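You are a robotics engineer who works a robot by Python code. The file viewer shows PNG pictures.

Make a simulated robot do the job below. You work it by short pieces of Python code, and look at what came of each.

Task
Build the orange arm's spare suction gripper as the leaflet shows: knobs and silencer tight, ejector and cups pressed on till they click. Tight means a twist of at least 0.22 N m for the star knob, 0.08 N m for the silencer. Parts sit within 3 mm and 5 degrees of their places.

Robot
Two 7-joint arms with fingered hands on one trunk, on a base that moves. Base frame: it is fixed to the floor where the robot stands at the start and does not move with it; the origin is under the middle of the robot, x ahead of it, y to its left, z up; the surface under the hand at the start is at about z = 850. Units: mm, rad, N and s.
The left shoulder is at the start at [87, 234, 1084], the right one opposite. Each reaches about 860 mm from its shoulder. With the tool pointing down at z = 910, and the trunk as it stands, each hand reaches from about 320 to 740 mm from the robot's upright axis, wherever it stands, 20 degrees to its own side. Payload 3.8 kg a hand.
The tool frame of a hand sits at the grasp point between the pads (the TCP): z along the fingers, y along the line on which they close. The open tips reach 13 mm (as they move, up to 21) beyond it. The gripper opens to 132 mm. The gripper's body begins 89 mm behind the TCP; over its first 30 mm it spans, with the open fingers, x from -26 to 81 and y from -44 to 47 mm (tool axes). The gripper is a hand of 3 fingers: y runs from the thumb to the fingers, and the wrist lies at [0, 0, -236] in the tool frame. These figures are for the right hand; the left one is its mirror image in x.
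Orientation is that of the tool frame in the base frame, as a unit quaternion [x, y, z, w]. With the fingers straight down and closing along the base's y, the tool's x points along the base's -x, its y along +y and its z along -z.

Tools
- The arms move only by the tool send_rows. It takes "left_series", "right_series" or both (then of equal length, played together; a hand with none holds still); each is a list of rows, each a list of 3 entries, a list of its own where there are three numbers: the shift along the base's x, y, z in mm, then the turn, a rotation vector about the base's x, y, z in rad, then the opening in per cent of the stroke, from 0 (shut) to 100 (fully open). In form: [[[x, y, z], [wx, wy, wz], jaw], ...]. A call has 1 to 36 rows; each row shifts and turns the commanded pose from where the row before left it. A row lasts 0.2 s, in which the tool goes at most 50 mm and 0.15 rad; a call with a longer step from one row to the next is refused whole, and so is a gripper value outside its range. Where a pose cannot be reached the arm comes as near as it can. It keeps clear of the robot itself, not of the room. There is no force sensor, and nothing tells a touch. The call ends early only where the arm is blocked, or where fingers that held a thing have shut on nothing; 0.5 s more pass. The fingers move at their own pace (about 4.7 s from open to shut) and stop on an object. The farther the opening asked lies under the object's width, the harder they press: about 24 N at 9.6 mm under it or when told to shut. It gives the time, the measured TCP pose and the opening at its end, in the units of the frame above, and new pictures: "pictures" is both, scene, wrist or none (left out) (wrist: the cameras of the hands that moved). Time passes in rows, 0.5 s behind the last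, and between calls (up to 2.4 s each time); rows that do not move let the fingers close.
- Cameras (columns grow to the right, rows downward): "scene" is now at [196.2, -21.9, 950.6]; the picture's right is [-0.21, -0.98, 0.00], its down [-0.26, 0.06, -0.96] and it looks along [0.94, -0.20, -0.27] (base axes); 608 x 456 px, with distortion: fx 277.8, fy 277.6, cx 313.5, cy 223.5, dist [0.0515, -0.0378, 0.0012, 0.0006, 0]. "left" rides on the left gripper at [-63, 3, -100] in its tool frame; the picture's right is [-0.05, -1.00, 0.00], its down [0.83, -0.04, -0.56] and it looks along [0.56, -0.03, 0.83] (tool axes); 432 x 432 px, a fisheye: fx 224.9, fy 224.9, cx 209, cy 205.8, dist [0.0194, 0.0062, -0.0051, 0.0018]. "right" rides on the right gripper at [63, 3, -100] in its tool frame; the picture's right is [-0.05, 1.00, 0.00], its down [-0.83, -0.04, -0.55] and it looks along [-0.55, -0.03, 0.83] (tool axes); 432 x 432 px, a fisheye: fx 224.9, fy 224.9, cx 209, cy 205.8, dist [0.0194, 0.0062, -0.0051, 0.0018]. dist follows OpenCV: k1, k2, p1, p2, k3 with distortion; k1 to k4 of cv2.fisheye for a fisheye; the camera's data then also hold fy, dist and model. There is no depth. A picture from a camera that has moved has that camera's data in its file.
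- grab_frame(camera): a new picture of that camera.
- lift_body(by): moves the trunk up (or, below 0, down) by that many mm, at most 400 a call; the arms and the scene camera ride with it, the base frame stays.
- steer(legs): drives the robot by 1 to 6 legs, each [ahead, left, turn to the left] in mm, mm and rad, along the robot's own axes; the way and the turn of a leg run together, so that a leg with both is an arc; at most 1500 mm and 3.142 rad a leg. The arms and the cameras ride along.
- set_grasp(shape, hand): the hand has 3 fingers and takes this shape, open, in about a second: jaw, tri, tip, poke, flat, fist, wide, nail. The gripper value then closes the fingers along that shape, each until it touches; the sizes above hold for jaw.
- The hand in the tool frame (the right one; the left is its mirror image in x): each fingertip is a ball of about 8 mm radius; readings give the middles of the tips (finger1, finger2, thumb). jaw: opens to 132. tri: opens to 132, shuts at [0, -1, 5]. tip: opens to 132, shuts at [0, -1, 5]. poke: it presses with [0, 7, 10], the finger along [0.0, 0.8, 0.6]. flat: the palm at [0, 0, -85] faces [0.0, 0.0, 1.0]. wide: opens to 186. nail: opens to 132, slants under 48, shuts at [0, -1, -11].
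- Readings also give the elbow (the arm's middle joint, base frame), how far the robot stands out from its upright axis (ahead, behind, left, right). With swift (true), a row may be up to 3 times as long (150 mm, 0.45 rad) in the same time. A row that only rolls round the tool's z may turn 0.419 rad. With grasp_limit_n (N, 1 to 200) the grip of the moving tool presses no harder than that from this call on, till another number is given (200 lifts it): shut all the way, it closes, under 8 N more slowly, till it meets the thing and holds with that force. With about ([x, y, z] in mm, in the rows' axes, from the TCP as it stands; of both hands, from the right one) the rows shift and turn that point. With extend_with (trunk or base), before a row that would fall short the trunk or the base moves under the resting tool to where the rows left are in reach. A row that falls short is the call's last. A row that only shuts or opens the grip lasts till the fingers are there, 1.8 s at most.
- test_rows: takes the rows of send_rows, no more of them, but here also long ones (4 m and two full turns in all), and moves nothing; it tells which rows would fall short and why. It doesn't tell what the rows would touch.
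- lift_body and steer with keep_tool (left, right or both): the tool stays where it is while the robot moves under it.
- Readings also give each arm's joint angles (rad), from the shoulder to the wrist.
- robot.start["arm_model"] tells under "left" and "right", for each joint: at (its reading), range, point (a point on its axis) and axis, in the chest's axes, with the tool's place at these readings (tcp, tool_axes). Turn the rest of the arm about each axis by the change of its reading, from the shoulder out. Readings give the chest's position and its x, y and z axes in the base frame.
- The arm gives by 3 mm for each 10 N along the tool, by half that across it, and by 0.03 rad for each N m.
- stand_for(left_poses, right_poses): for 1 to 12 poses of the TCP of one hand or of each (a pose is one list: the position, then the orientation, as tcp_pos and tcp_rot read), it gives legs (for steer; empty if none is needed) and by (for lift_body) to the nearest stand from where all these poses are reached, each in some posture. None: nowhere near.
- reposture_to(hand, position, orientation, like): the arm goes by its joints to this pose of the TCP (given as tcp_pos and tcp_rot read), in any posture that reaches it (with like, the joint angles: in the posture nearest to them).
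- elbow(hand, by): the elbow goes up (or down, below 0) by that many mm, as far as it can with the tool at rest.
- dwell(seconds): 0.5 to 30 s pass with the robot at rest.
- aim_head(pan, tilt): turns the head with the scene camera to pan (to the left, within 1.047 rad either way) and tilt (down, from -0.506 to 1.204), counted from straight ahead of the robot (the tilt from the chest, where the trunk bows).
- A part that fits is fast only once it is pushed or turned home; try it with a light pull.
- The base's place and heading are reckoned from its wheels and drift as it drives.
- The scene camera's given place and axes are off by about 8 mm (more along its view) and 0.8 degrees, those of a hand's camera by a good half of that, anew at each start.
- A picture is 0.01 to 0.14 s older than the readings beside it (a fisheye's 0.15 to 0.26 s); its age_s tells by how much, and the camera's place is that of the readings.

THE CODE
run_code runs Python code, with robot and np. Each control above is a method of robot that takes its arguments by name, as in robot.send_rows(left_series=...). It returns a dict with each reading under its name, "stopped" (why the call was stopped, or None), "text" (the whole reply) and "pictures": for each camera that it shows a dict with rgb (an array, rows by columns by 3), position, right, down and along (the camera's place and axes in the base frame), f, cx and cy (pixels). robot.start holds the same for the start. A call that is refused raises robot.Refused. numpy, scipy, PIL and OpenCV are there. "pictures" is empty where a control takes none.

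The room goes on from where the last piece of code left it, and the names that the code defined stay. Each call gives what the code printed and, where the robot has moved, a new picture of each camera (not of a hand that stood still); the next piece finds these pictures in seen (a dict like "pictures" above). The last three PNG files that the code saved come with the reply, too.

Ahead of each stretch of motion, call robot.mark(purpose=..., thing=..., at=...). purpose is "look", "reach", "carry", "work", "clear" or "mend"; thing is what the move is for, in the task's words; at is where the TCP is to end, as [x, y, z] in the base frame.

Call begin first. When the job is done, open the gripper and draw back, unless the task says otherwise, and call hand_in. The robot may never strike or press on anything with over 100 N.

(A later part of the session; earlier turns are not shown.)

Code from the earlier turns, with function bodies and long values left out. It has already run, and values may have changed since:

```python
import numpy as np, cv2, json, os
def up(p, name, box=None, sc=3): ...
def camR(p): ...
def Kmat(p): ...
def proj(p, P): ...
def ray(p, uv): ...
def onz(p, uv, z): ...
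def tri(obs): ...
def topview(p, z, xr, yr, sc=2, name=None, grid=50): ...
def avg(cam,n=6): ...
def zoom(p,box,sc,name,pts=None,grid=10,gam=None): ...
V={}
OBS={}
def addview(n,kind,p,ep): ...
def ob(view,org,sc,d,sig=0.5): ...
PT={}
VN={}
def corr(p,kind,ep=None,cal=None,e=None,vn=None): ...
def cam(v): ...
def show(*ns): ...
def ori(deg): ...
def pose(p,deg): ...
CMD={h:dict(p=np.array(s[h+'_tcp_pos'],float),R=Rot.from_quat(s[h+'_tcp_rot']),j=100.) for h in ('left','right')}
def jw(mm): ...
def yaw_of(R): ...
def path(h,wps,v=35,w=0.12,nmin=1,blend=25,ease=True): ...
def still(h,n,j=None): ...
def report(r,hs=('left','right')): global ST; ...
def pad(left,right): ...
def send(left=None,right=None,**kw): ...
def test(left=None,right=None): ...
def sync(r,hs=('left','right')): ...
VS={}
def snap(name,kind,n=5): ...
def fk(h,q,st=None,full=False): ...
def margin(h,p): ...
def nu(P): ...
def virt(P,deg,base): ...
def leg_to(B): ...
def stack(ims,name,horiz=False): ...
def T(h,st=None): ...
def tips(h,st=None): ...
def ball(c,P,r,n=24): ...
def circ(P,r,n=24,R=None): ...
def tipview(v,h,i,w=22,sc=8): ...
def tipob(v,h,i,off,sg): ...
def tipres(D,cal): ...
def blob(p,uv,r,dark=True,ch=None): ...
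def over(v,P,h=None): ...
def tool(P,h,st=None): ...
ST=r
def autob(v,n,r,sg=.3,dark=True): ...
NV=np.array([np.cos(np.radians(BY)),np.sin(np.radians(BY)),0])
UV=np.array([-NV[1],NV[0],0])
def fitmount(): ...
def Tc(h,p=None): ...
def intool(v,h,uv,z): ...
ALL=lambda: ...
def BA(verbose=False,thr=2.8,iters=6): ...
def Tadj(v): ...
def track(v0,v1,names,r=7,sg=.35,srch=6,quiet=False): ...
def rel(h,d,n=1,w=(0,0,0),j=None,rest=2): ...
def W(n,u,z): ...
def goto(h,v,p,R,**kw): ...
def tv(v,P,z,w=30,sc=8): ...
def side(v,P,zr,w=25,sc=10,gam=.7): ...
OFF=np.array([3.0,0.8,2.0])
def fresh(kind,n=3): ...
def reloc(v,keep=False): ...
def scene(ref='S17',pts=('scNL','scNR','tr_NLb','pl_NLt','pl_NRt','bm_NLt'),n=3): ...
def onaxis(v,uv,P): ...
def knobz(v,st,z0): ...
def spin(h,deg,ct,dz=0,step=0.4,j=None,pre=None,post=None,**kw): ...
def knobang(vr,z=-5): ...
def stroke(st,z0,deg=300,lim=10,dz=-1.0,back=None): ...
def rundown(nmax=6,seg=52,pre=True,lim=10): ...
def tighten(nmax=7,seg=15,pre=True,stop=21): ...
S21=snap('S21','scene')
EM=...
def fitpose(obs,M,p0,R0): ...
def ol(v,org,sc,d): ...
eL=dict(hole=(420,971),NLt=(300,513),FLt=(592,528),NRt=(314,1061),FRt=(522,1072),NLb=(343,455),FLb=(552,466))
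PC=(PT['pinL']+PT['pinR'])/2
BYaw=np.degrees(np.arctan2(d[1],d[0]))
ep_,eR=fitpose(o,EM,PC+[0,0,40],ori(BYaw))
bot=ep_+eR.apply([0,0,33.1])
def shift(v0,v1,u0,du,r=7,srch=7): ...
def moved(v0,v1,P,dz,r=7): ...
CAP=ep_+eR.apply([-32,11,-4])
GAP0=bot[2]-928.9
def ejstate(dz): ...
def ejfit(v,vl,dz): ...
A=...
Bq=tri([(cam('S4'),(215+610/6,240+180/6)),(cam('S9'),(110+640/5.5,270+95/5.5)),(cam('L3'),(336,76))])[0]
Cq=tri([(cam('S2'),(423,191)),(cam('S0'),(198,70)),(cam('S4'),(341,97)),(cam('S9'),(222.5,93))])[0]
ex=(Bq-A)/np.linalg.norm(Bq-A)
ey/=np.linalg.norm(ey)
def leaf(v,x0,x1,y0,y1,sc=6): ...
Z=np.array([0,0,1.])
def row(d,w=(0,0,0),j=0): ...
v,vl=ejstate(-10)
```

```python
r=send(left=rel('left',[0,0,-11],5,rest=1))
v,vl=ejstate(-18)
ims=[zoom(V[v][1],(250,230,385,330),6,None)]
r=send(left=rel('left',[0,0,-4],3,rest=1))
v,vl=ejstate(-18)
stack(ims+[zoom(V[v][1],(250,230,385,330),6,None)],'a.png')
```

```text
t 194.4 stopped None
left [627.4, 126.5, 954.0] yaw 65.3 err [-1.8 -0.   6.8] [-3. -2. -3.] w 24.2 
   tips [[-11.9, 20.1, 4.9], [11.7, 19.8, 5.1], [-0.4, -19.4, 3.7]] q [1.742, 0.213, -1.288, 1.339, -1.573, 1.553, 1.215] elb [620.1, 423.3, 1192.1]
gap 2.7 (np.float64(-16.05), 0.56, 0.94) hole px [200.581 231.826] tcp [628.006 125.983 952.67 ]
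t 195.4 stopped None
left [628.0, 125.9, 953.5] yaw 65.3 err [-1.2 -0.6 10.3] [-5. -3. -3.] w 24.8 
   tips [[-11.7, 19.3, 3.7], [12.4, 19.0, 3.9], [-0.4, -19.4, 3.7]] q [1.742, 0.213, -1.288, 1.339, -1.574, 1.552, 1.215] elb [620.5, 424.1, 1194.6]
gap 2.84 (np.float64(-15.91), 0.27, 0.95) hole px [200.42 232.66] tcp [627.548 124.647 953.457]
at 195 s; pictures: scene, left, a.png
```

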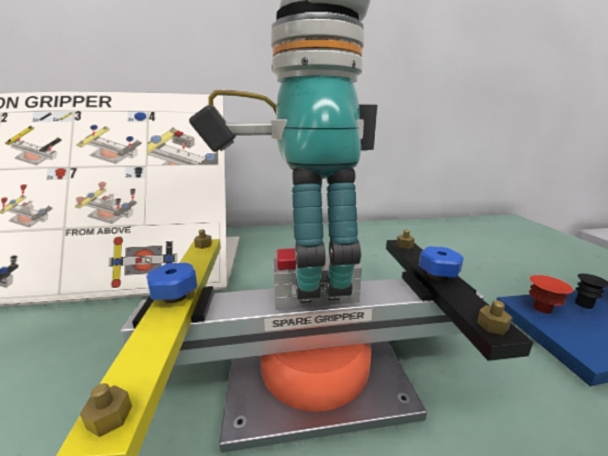

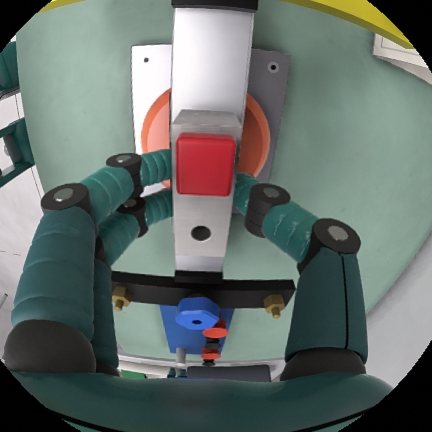

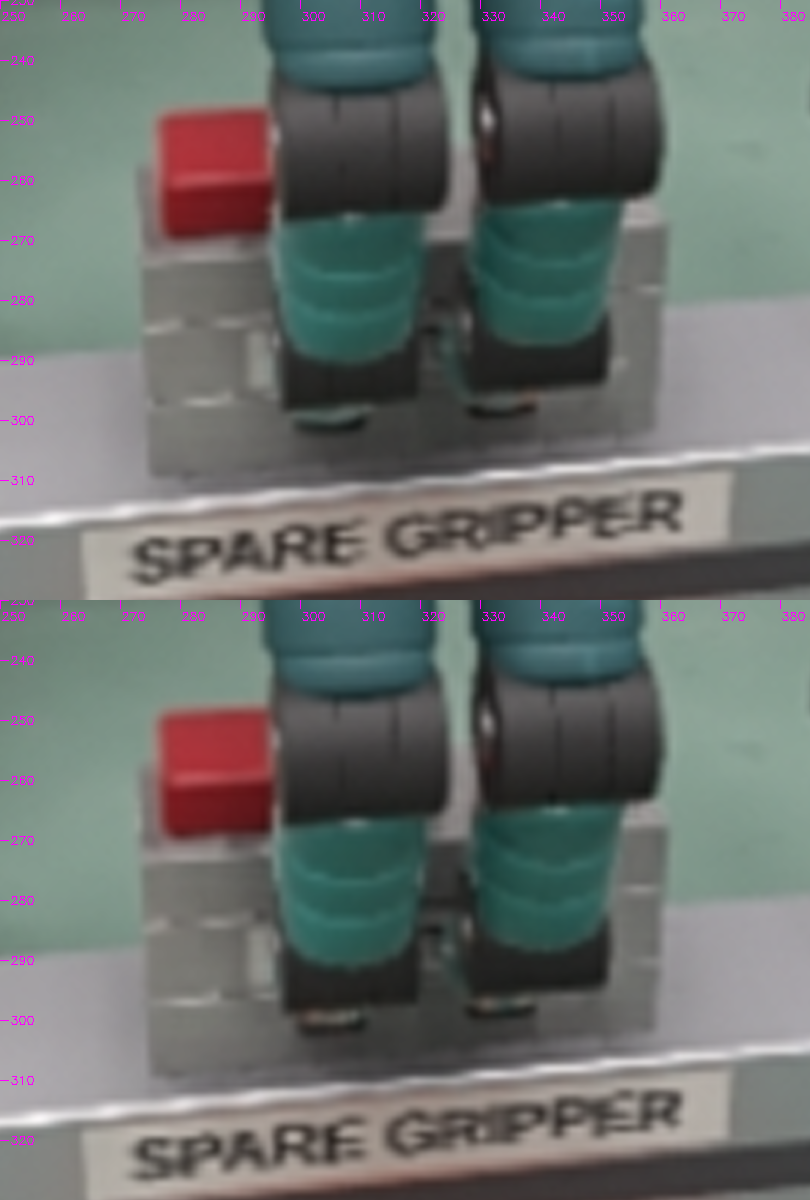

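```python
def face(v,n,u0,u1,z0,z1,sc=12,gam=.8):
    c=cam(v); U,Zz=np.meshgrid(np.arange(u1,u0,-1/sc),np.arange(z1,z0,-1/sc)); Q=PC*[1,1,0]+n*NV+U[...,None]*UV; Q[...,2]=Zz
    uv=np.nan_to_num(proj(c,Q),nan=-9).astype(np.float32); im=cv2.remap((255*(c['rgb']/255.)**gam).astype(np.uint8),uv[...,0],uv[...,1],cv2.INTER_CUBIC)
    for z in range(int(z0),int(z1)):
        y=int((z1-z)*sc); cv2.line(im,(0,y),(16 if z%5==0 else 6,y),(255,0,255),1)
        if z%5==0: cv2.putText(im,str(z),(18,y+4),0,.4,(255,0,255),1)
    return im
v=scene(n=8)
stack([face(v,-14,-50,50,918,972),face('S20',0,-50,50,918,945)],'a.png')
track('L10',vl,['scNL','scFL','kR','Bn2','Bf2','pl_NLt','pl_FLt'],quiet=True); reloc(vl)
m=np.array([PC*[1,1,0]+a*NV+36*UV+z*Z for a in (-14,14) for z in (929.2,931.2,962.3,964.3)])
zoom(V[vl][1],(160,95,250,140),14,'b.png',over(vl,m))
```

```text
at 195 s; pictures: a.png, b.png
```

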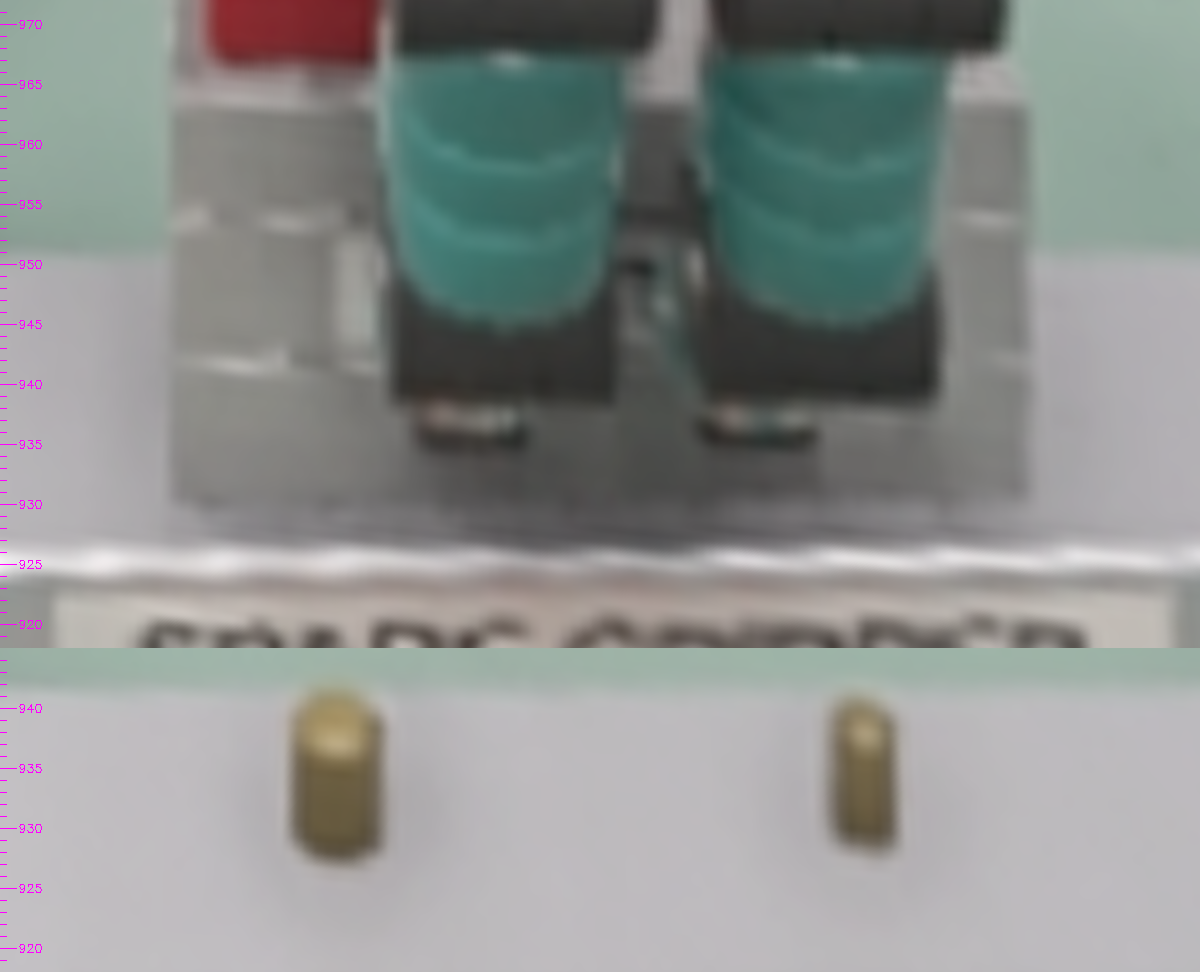

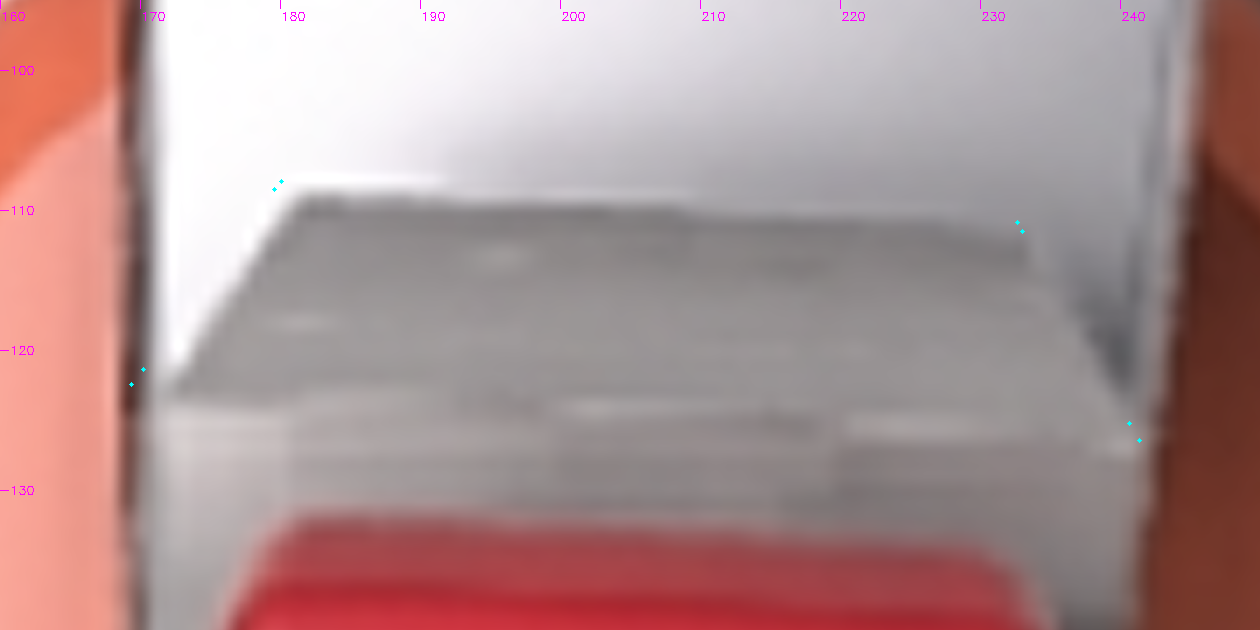

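```python
stack([face('S21',-13.5,10,50,918,995),face(v,-13.5,10,50,918,995),face(v,-13.5,-50,-20,918,995)],'a.png',True)
print(VN[v],VN['S21'],V[v][1]['position'],S21['position'],ST['chest position'],VS['S21']['chest position'])
```

```text
[ 0.029  0.083 -0.143  0.    -0.    -0.   ] [ 0.056  0.103  0.17  -0.    -0.    -0.   ] [ 444.1  247.3 1074.6] [ 445.2  246.3 1074.2] [239.7, 326.1, 1180.6] [239.9, 324.7, 1179.5]
at 195 s; pictures: a.png
```

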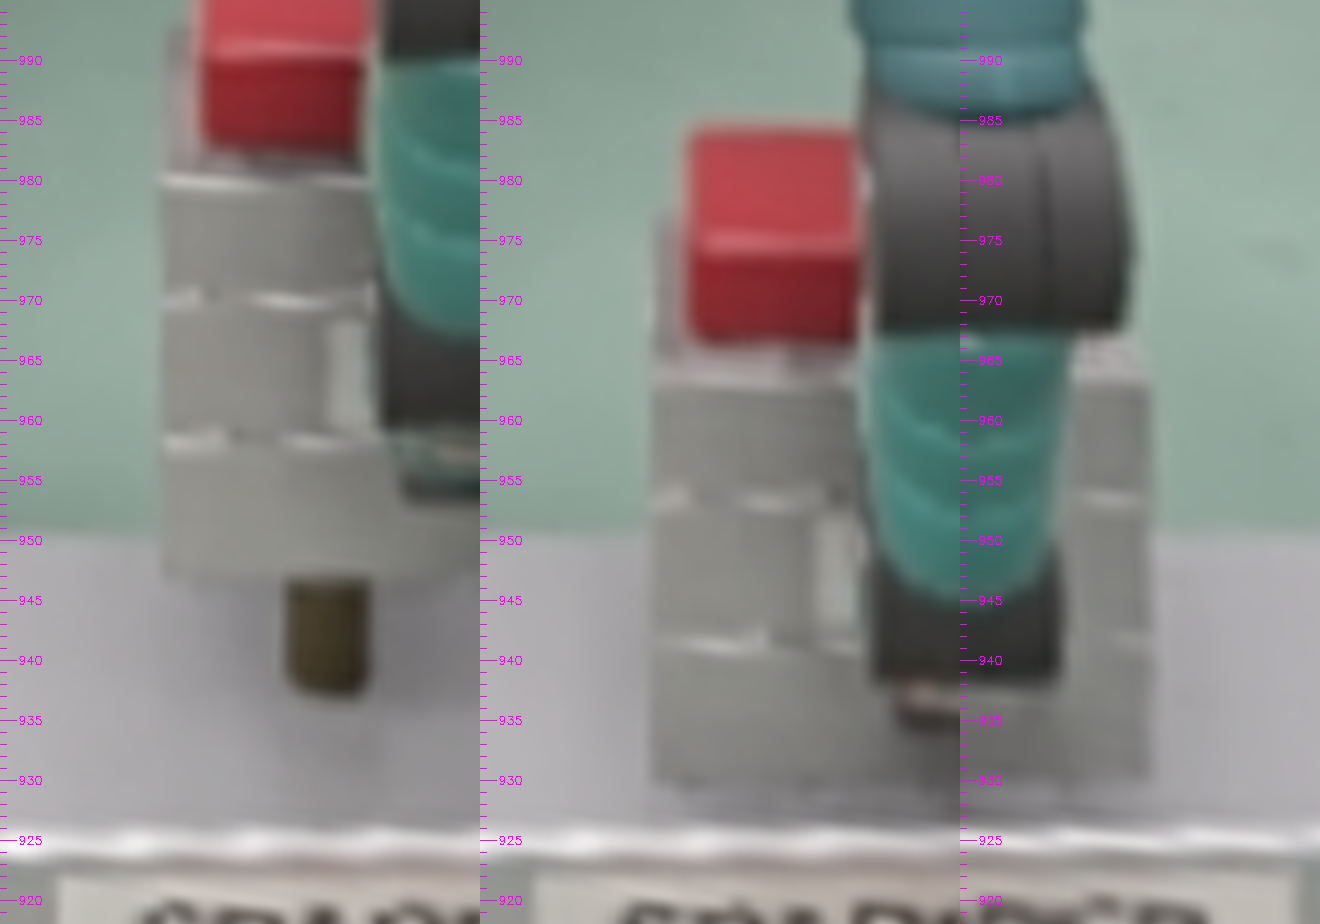

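```python
vseat=v; CAP=PC*[1,1,0]-13.5*NV+30*UV+965*Z
r=send(left=rel('left',[0,0,11.5],4,rest=1))
v=scene(); vl=fresh('left'); print(moved(vseat,v,CAP,0),blob(V[vl][1],(200,231),15),Tc('left',V[vl][1])[0]-CMD['left']['p'])
stack([face(vseat,-13.5,-45,45,918,985,8),face(v,-13.5,-45,45,918,985,8)],'a.png',True)
```

```text
t 196.7 stopped None
left [628.7, 125.8, 954.3] yaw 65.4 err [-0.5 -0.7 -0.4] [-0. -3. -2.] w 24.9 
   tips [[-12.1, 20.1, 5.6], [11.8, 20.0, 4.2], [-0.4, -19.4, 3.7]] q [1.747, 0.213, -1.288, 1.337, -1.567, 1.559, 1.215] elb [623.9, 423.4, 1194.1]
(np.float64(0.0), -0.0, 0.98) [199.593 231.154] [-1.908 -0.912  0.423]
at 197 s; pictures: scene, a.png
```

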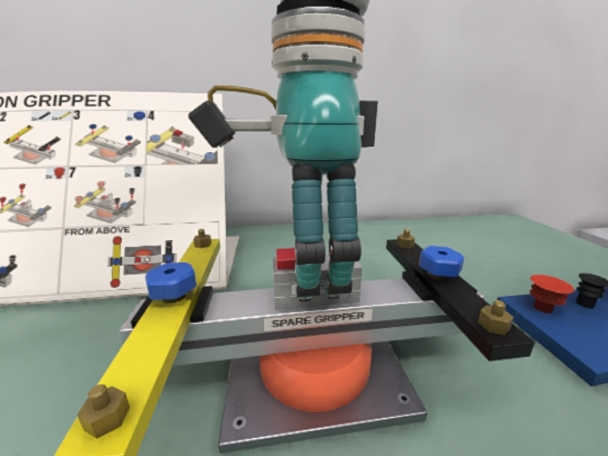

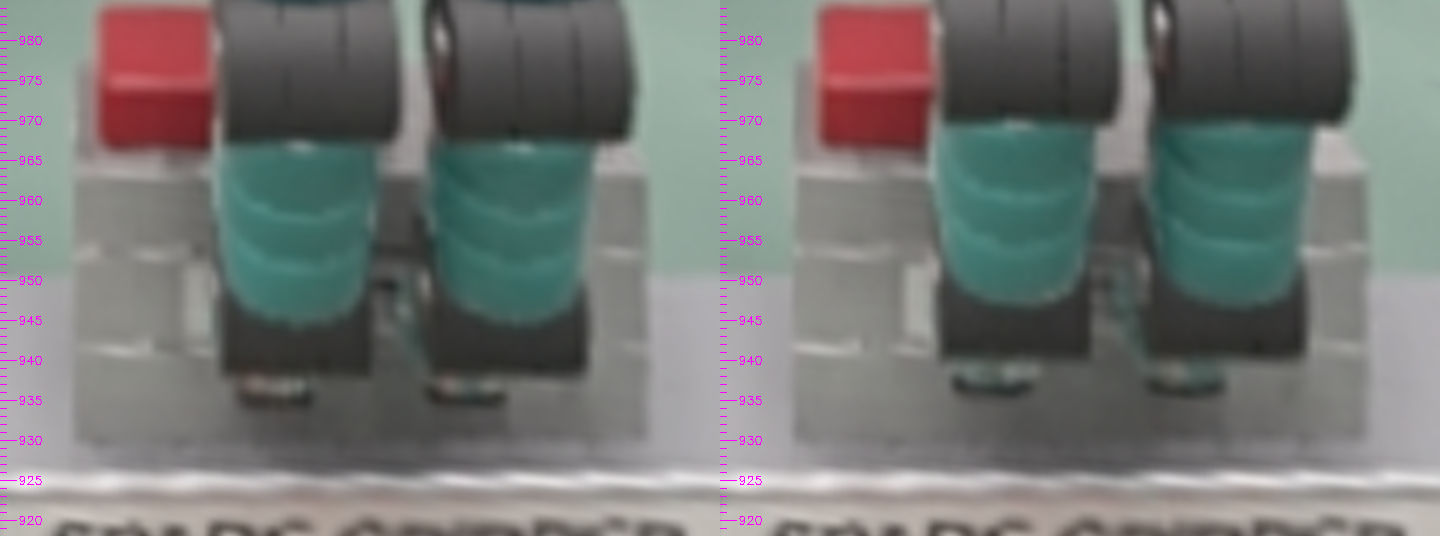

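```python
r=send(left=rel('left',[0,0,2.2],2,rest=1))
v=scene(); vl=fresh('left'); print(moved(vseat,v,CAP,0),blob(V[vl][1],(200,231),15),Tc('left',V[vl][1])[0]-CMD['left']['p'])
stack([face(vseat,-13.5,-45,45,918,985,8),face(v,-13.5,-45,45,918,985,8)],'a.png',True)
```

```text
t 197.4 stopped None
left [628.6, 125.8, 954.6] yaw 65.4 err [-0.6 -0.7 -2.3] [ 0. -0. -2.] w 24.4 
   tips [[-12.1, 20.1, 5.6], [11.8, 20.0, 4.2], [-0.4, -19.4, 3.7]] q [1.749, 0.215, -1.286, 1.34, -1.566, 1.56, 1.216] elb [621.8, 425.5, 1195.3]
(np.float64(-0.12), 0.09, 0.98) [199.495 230.935] [-1.974 -0.842 -1.501]
at 197 s; pictures: scene, a.png
```

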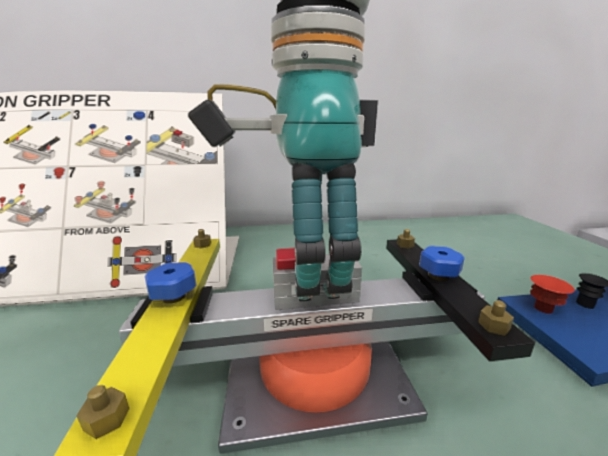

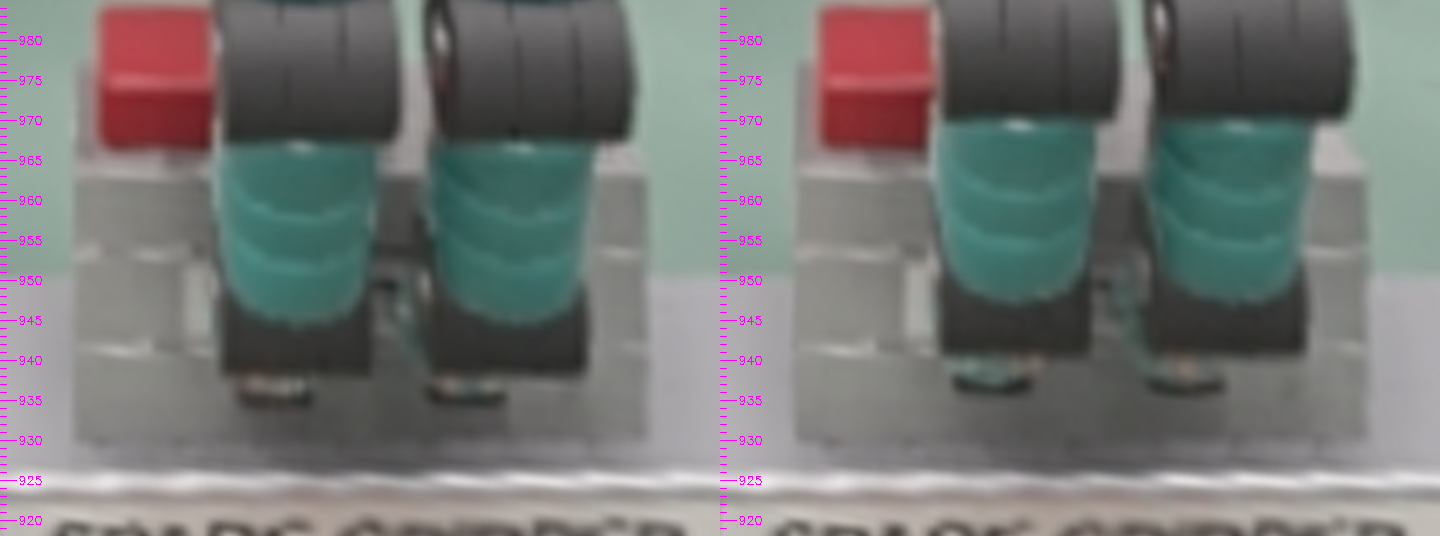

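```python
robot.mark(purpose="clear", thing="ejector", at=[float(a) for a in W(519,690,1005)])
r=send(left=still('left',2,jw(50)))
L11=snap('L11','left'); S22=snap('S22','scene'); R28=snap('R28','right'); print('spring',Tc('left',L11)[0]-CMD['left']['p'])
track('L10','L11',['scNL','scFL','kR','Bn2','Bf2','pl_NLt','pl_FLt'],quiet=True); OBS[('L11','port')]=(blob(L11,(200,229),15),.25)
track('R27','R28',['sil','blk2','tr_FRt','tr_NRt'],r=12,quiet=True); reloc('R28')
k=PT['sil']; Rg=ori(-25); g=k+Rg.apply([0,-2.3,0]); g[2]=894
gp,gR=goto('right','R28',g,Rg); print(gp-CMD['right']['p'])
c0=CMD['left']['p']
ll=path('left',[(c0+[0,0,58],None,None),(W(519,690,1005),ori(65.5),jw(70))],v=42,blend=30)+still('left',2,jw(70))
rr=still('right',5)+path('right',[(gp+[0,0,24],gR,jw(36)),(gp,None,None)],v=12)
t=test(left=ll,right=rr); assert 'every row' in t['text']
robot.mark(purpose="reach", thing="silencer", at=[float(a) for a in g])
r=send(left=ll,right=rr)
L12=snap('L12','left'); S23=snap('S23','scene'); R29=snap('R29','right')
zoom(R29,(130,100,300,290),5,'a.png',over('R29',ALL(),'right'))
zoom(L12,(90,240,310,385),6,'b.png',over('L12',ALL()))
zoom(S23,(255,235,385,325),9,'c.png',over('S23',ALL()))
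```

```text
t 198.8 stopped None
left [628.5, 124.8, 957.8] yaw 65.4 err [-0.7 -1.7  0.9] [-3. -2. -2.] w 50.4 
   tips [[-12.4, 32.5, 5.2], [11.2, 33.0, 5.1], [-0.3, -33.3, 4.6]] q [1.751, 0.215, -1.285, 1.339, -1.566, 1.56, 1.216] elb [621.3, 424.5, 1195.9]
spring [-1.17  -0.739  0.54 ]
[  1.129   0.551 -42.16 ]
TEST every row is in reach
left fingertips at the last pose, as now bent (base frame): [[733.0, 436.0, 1000.0], [723.0, 414.0, 1000.0], [789.0, 397.0, 1002.0]]
right fingertips at the last pose, as now bent (base frame): [[409.0, -251.0, 886.0], [431.0, -261.0, 887.0], [396.0, -307.0, 888.0]]
t 201.5 stopped None
left [759.5, 409.1, 1004.3] yaw 65.4 err [ 0.7 -2.9 -0.7] [-1.  2. -2.] w 68.5 
   tips [[-12.0, 42.7, 4.5], [11.8, 43.2, 5.1], [0.7, -44.3, 4.5]] q [1.569, 0.988, -1.169, 1.663, -1.491, 1.641, 0.757] elb [621.3, 673.6, 1217.8]
right [406.5, -281.6, 892.2] yaw -25.2 err [-5.2 -1.4 -2.6] [2. 8. 5.] w 37.2 
   tips [[11.9, 25.6, 4.3], [-12.1, 25.8, 4.9], [0.2, -27.0, 4.6]] q [0.881, 2.073, -1.37, 1.918, 1.869, -0.911, -1.3] elb [178.1, -211.8, 1303.0]
at 202 s; pictures: scene, right, left, a.png, b.png, c.png
```

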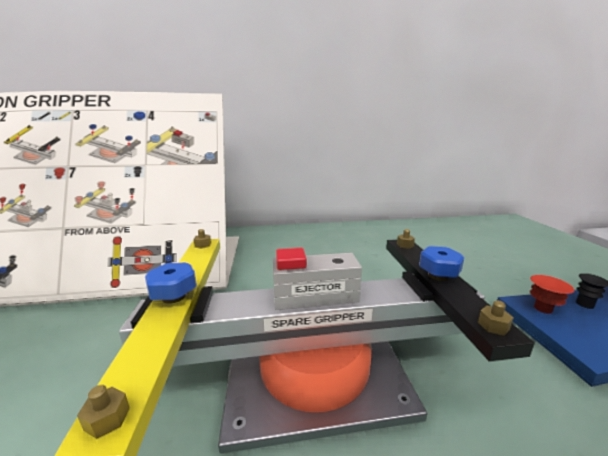

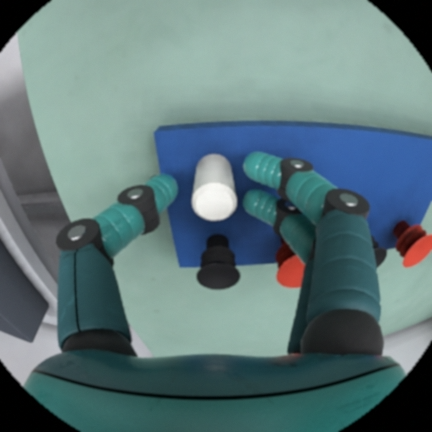

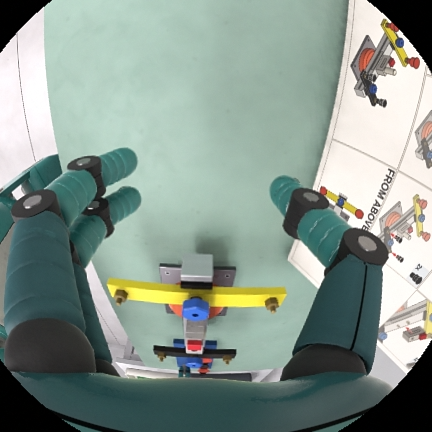

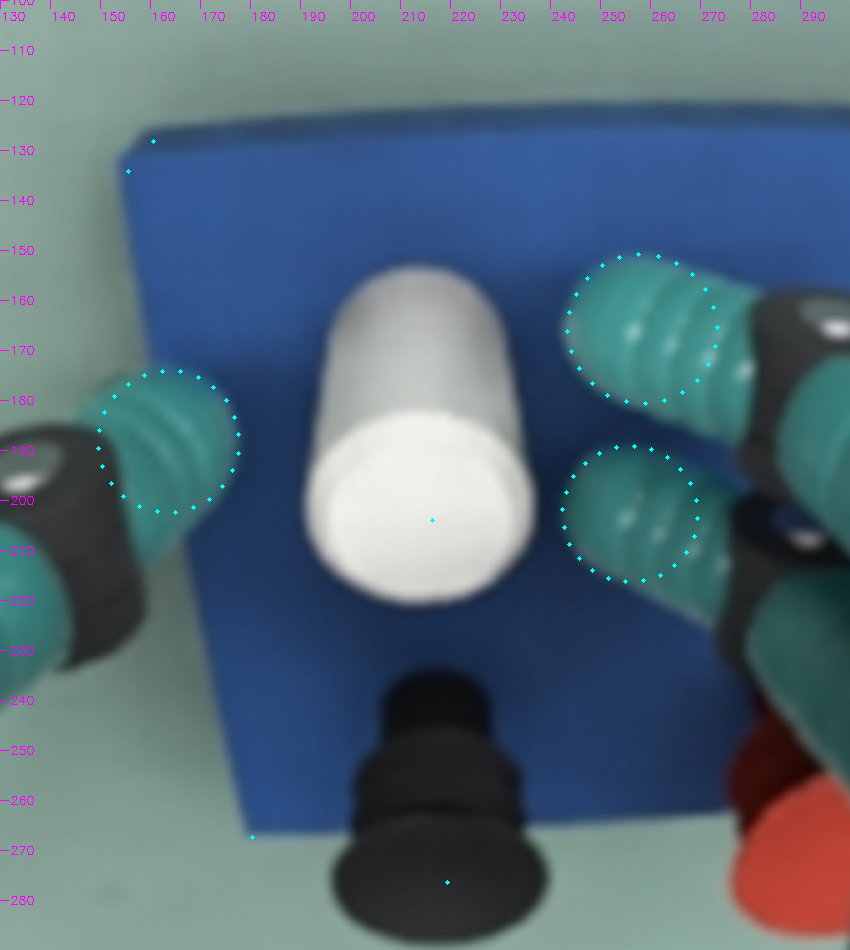

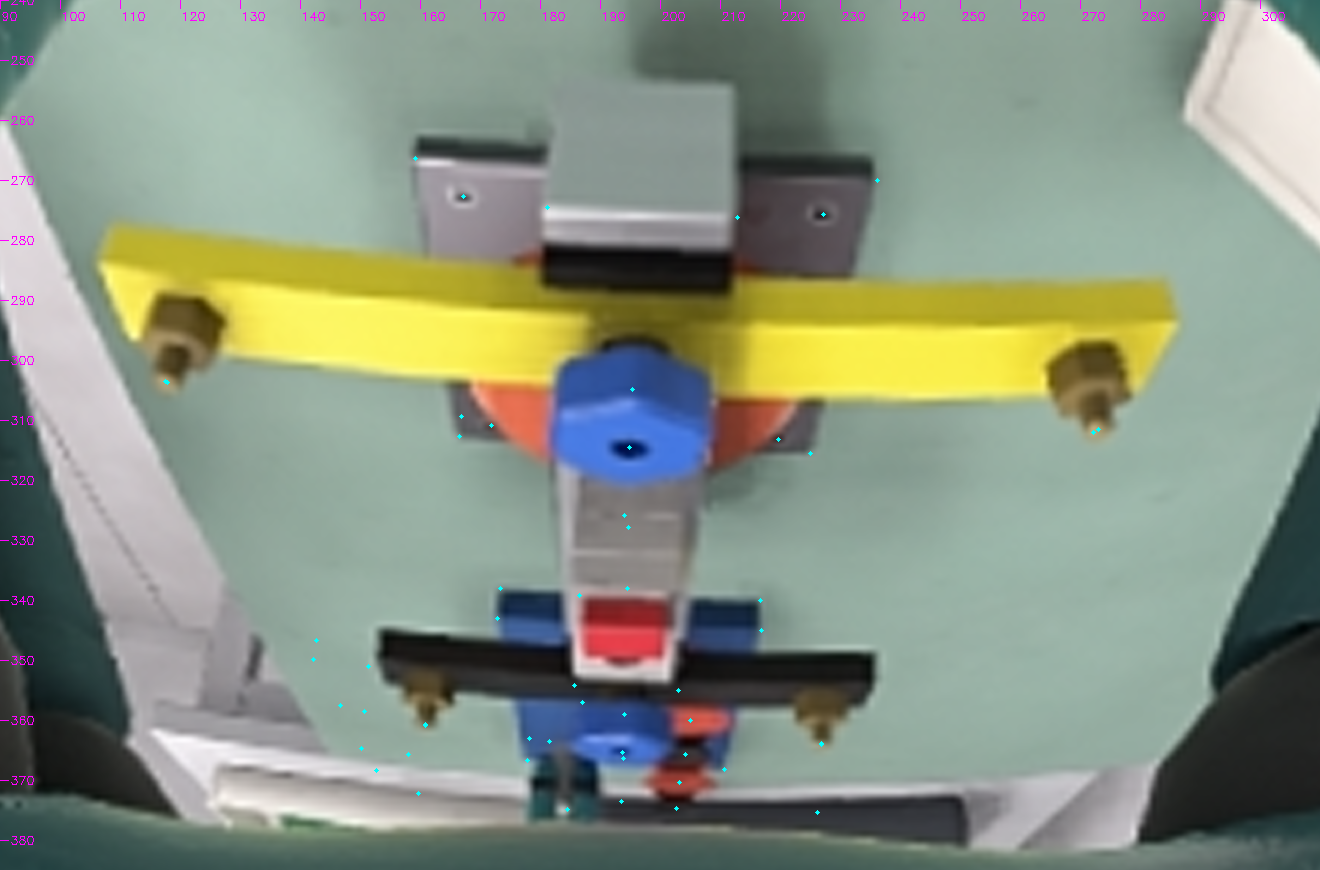

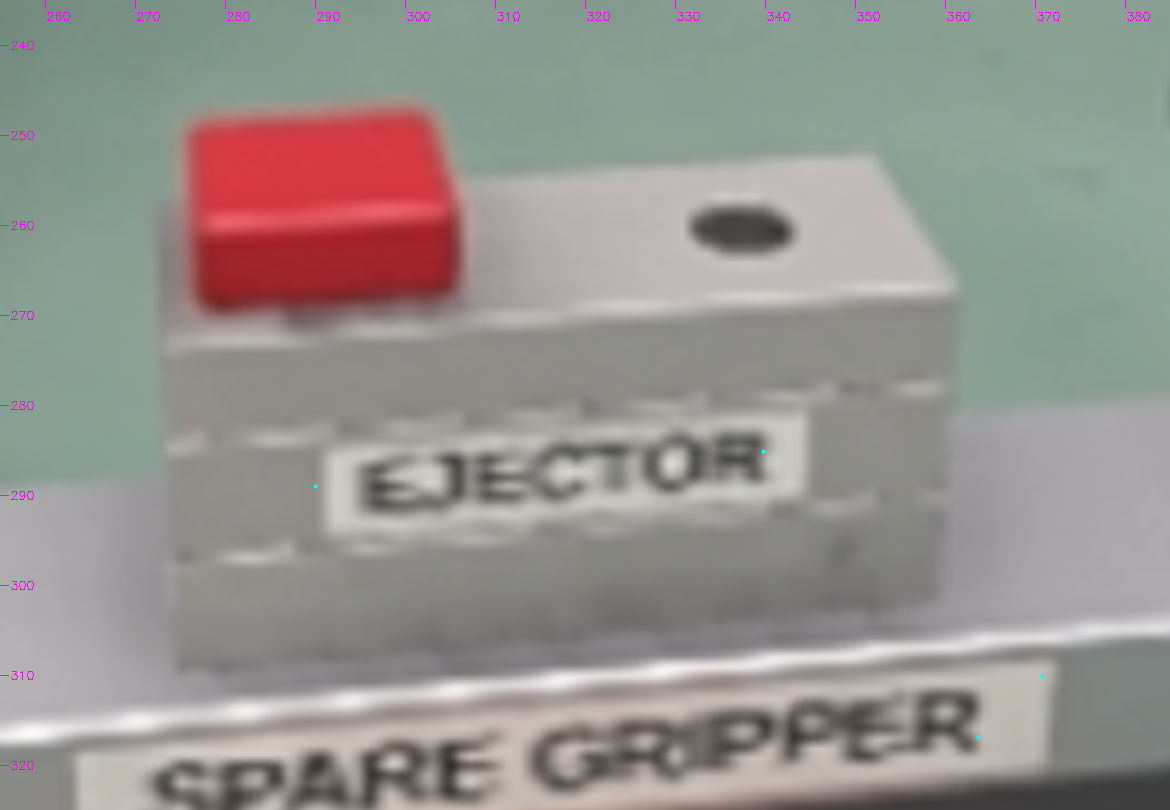

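```python
ob('L12',(90,240),6,dict(scNL=(463,197,.3),scFL=(823,214,.3),kL=(629,449,.3),Yn2=(167,382,.35),Yf2=(1100,430,.35),Bn2=(425,722),Bf2=(823,741),kR=(621,750),bm_NLt=(541,208),bm_FLt=(737,216),pl_NLt=(413,157)))
track('S21','S23',['scNL','scNR','tr_NLb','bm_NLt','kL','kR'],quiet=True); OBS[('S23','port')]=(blob(S23,(337.4,260.5),8),.25)
BA(); show('port','Yn2','Yf2','Bn2','Bf2'); print(nu(PT['port']-PC))
r=send(right=still('right',3,0),grasp_limit_n=14)
R30=snap('R30','right'); assert 14<r['right_width']<25
track('R27','R30',['blk2','tr_FRt','tr_NRt'],r=12,quiet=True); reloc('R30'); p,R=Tadj('R30'); zs=p[2]-PT['sil'][2]
u,mx=shift('R29','R30',(130+420/5,100+521/5),np.zeros(2),24,7); s_t=intool('R30','right',u,zs); print(p,u,mx,s_t)
Rg=ori(132); g=PT['port']-Rg.apply(s_t); g[2]=PT['port'][2]+22+39.4+zs; g=g+OFF; c0=CMD['right']['p']
rows=[row(z*Z) for z in (3,5,7,10)]
CMD['right']['p']=c0+[0,0,25]
rows+=path('right',[(c0+[0,0,85],ori(-18),0),(W(490,130,1045),ori(50),0),(g+[0,0,30]-25*UV,ori(122),0),(g,Rg,0)],v=38,w=.142,blend=35)+still('right',2)
CMD['right']['p']=c0
print(len(rows)); t=test(right=rows+rel('right',[0,0,-20],rest=0)+rel('right',[0,0,0],4,w=(0,0,-5.6),rest=0)); assert 'every row' in t['text']
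robot.mark(purpose="carry", thing="silencer", at=[620,108,997])
r=send(right=rows)
R31=snap('R31','right'); S24=snap('S24','scene'); L13=snap('L13','left')
print(shift('R30','R31',u,np.zeros(2),18,5))
zoom(R31,(0,30,432,300),3.3,'a.png',over('R31',ALL()))
zoom(S24,(295,165,385,280),10,'b.png',over('S24',ALL()))
zoom(L13,(165,335,225,385),14,'c.png',over('L13',[PT['port']]))
```

```text
cost 152.2 n 507
L6 rms 0.38 [ 0.7 -0.1  0.1] [0.3 1.  1.1] [('studL', [0.4, 1.4])]
R14 rms 0.54 [-0.4 -0.6  0.3] [ 1.7 -0.4 -0.2] [('sil', [-2.2, 0.5])]
port [619.7 108.1 963.5] [0.3 0.3 0.5]
Yn2 [584.5 272.1 959.9] [0.4 0.3 0.4]
Yf2 [766.4 187.1 959.9] [0.5 0.4 0.4]
Bn2 [519.   49.8 959.9] [0.3 0.4 0.4]
Bf2 [641.8  -7.7 960. ] [0.3 0.5 0.4]
[  0.2 -19.   24.3]
t 203.8 stopped None
right [406.4, -281.5, 892.1] yaw -25.2 err [-5.3 -1.3 -2.7] [2. 8. 5.] w 14.6 
   tips [[12.5, 15.1, 5.0], [-11.8, 16.1, 5.0], [0.0, -14.0, 4.7]] q [0.881, 2.073, -1.37, 1.918, 1.869, -0.911, -1.3] elb [178.1, -211.8, 1303.0]
[ 407.849 -281.535  892.62 ] [216.5  204.95] 0.9858402609825134 [ -1.219   2.545 -11.736]
28
TEST every row is in reach
right fingertips at the last pose, as now bent (base frame): [[631.0, 92.0, 987.0], [607.0, 95.0, 987.0], [624.0, 123.0, 988.0]]
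t 209.6 stopped None
right [622.4, 109.0, 1010.3] yaw 132.5 err [-3.  -0.7 -4.9] [-5. -2.  8.] w 14.7 
   tips [[11.9, 15.0, 6.0], [-11.8, 16.1, 5.0], [-0.1, -13.5, 3.8]] q [1.457, 1.0, -0.991, 2.0, 1.641, -1.744, -2.745] elb [471.4, -145.1, 1195.6]
(array([217.25, 209.95]), 0.7147378921508789)
at 210 s; pictures: scene, right, a.png, b.png, c.png
```

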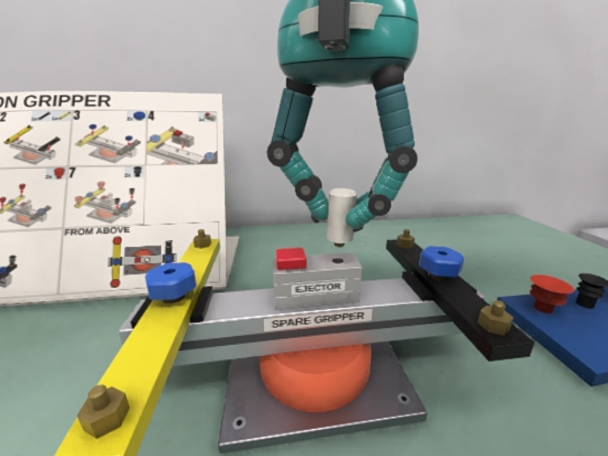

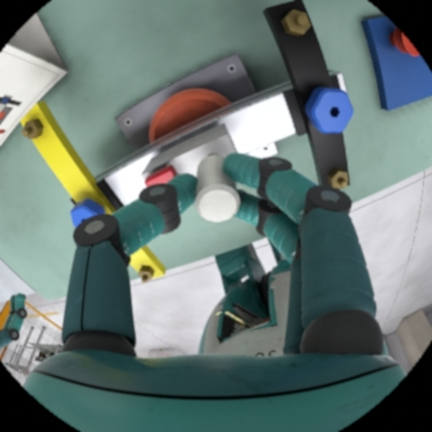

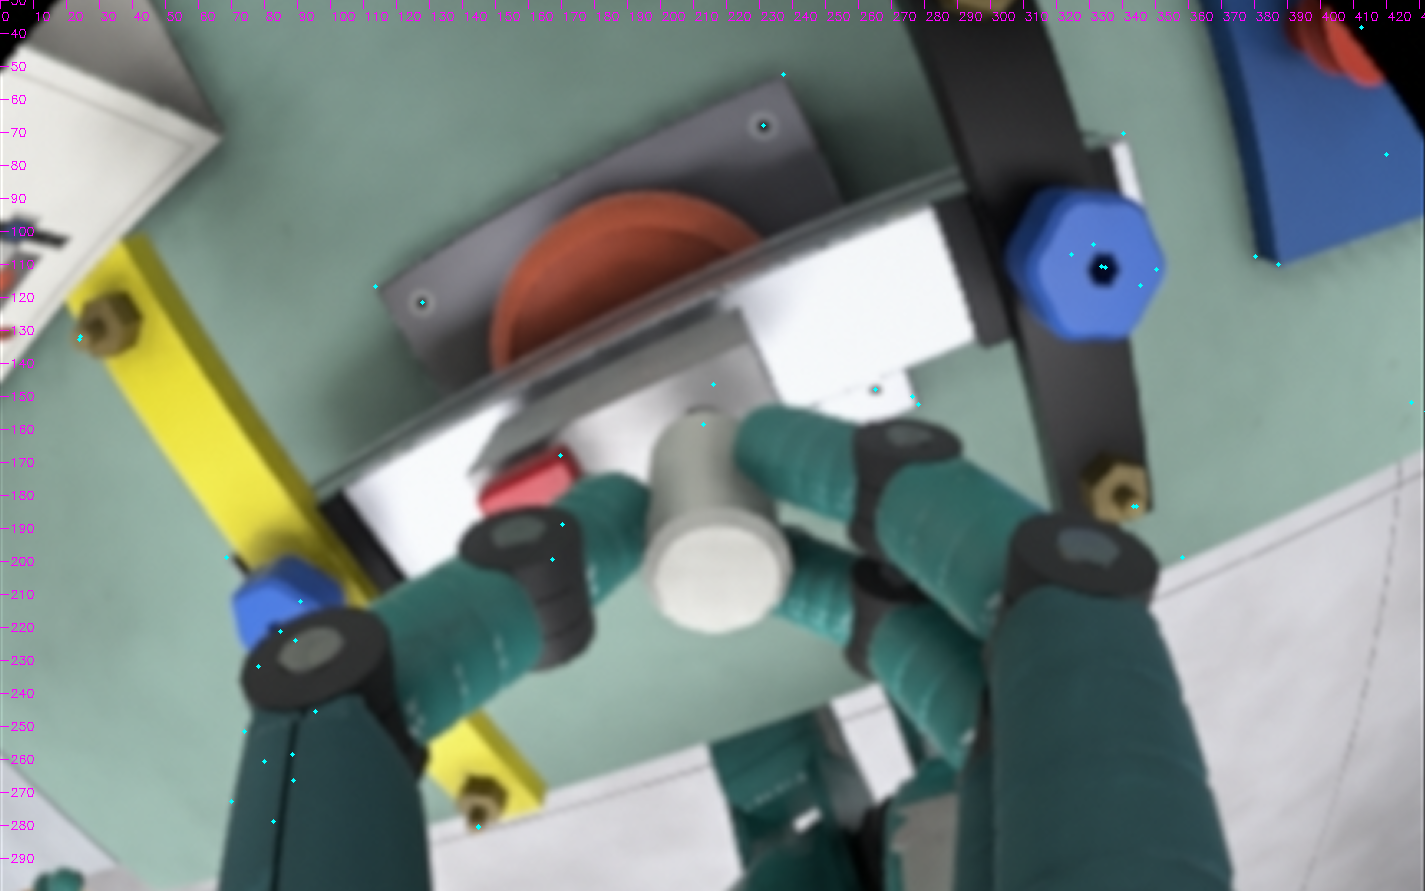

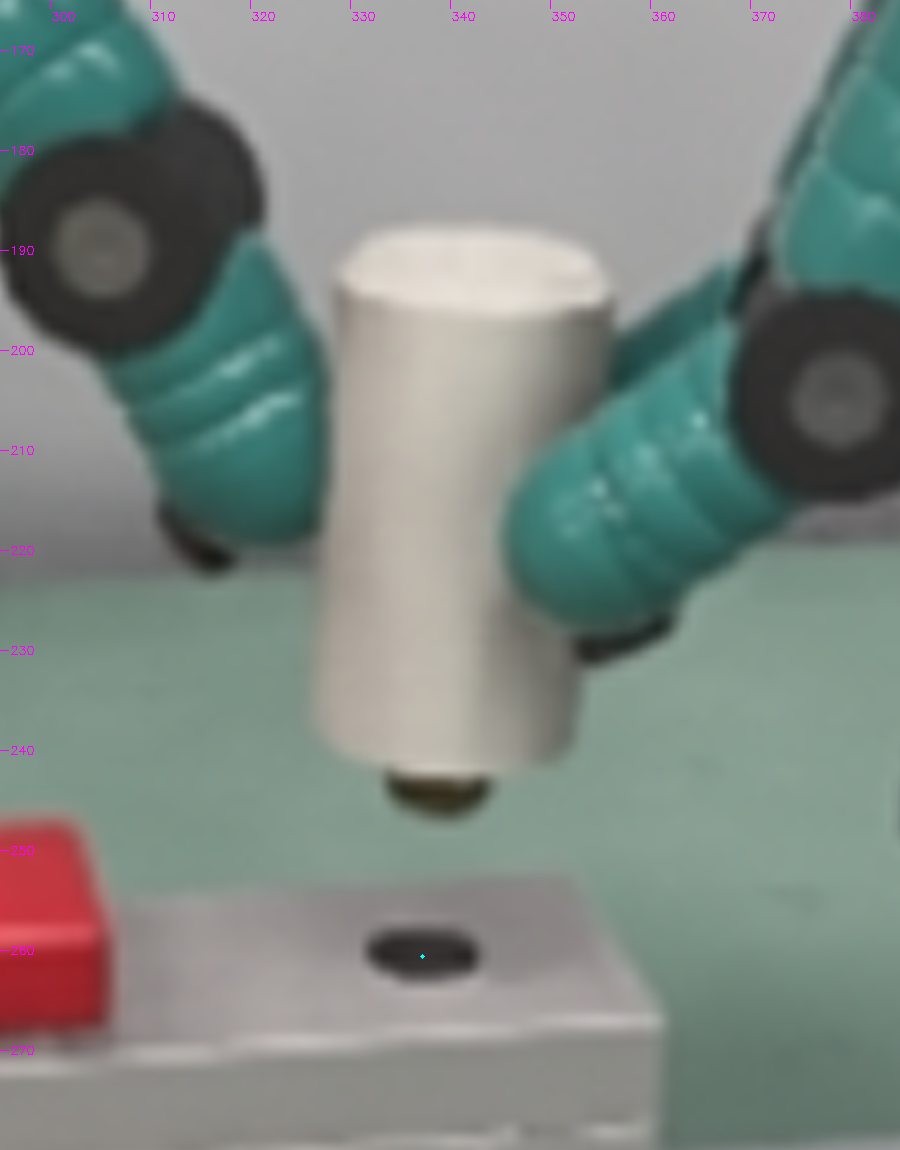

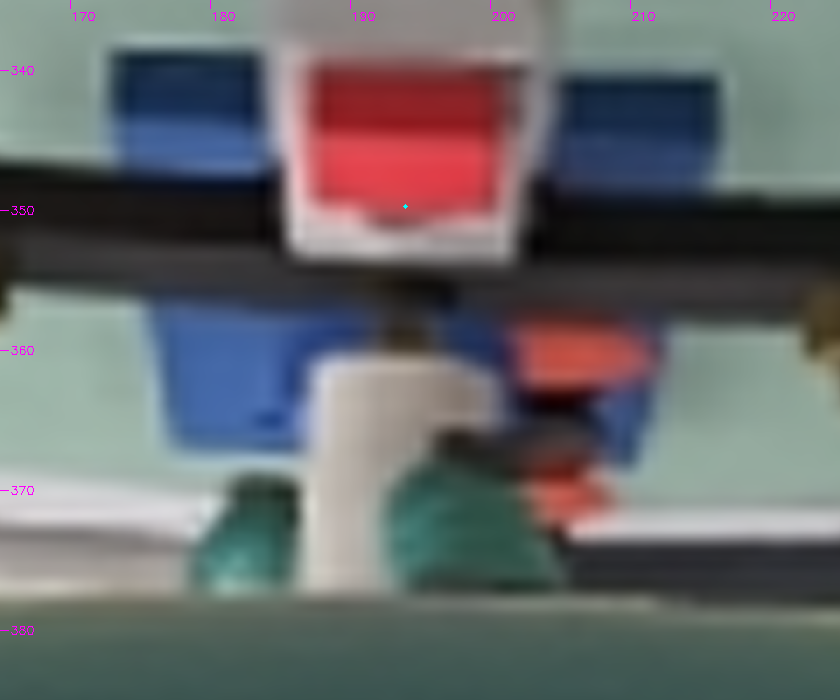

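```python
autob('R31','scFL',3,.25); autob('R31','scFR',3,.25); autob('R31','kR',9,.25); autob('R31','scNR',3.5,.3)
ob('R31',(0,30),3.3,dict(Bn2=(1135,509),Yn2=(477,826),Yf2=(83,341),tr_NLt=(1279,267),hs=(719,579,.4)))
track('S23','S24',['scNL','scNR','tr_NLb','bm_NLt','kL','kR','port'],quiet=True); ob('S24',(295,165),10,dict(hs=(476,258)))
track('L12','L13',['scNL','scFL','kL','Yn2','Yf2','bm_NLt','bm_FLt'],r=4,quiet=True)
BA(); print(PT['hs']-PT['port'],nu(PT['hs']-PT['port']))
stack([side('S24',PT['port'],(955,1030),22,14,1),side('L13',PT['port'],(955,1030),22,14,.7)],'a.png',True)
K=PT['hs']; m=np.vstack([circ(K-2*Z,11,36),circ(K-39.3*Z,11,36),circ(PT['port'],4.6,16)])
zoom(R31,(180,140,255,230),10,'b.png',over('R31',m))
```

```text
R31 scFL [127.7 121.7] [-0.2  0.3]
R31 scFR [231.3  68.2] [0.1 0.3]
R31 kR [334.2 111.6] [0.7 1. ]
R31 scNR [265.2 148. ] [-0.   0.3]
cost 160.4 n 531
L6 rms 0.38 [ 0.7 -0.1  0.1] [0.1 1.  0.9] [('studL', [0.3, 1.4])]
R14 rms 0.55 [-0.4 -0.5  0.2] [ 1.7 -0.5 -0.1] [('sil', [-2.2, 0.6])]
[-0.919 -1.535 60.765] [-0.2 -1.8 60.8]
at 210 s; pictures: a.png, b.png
```

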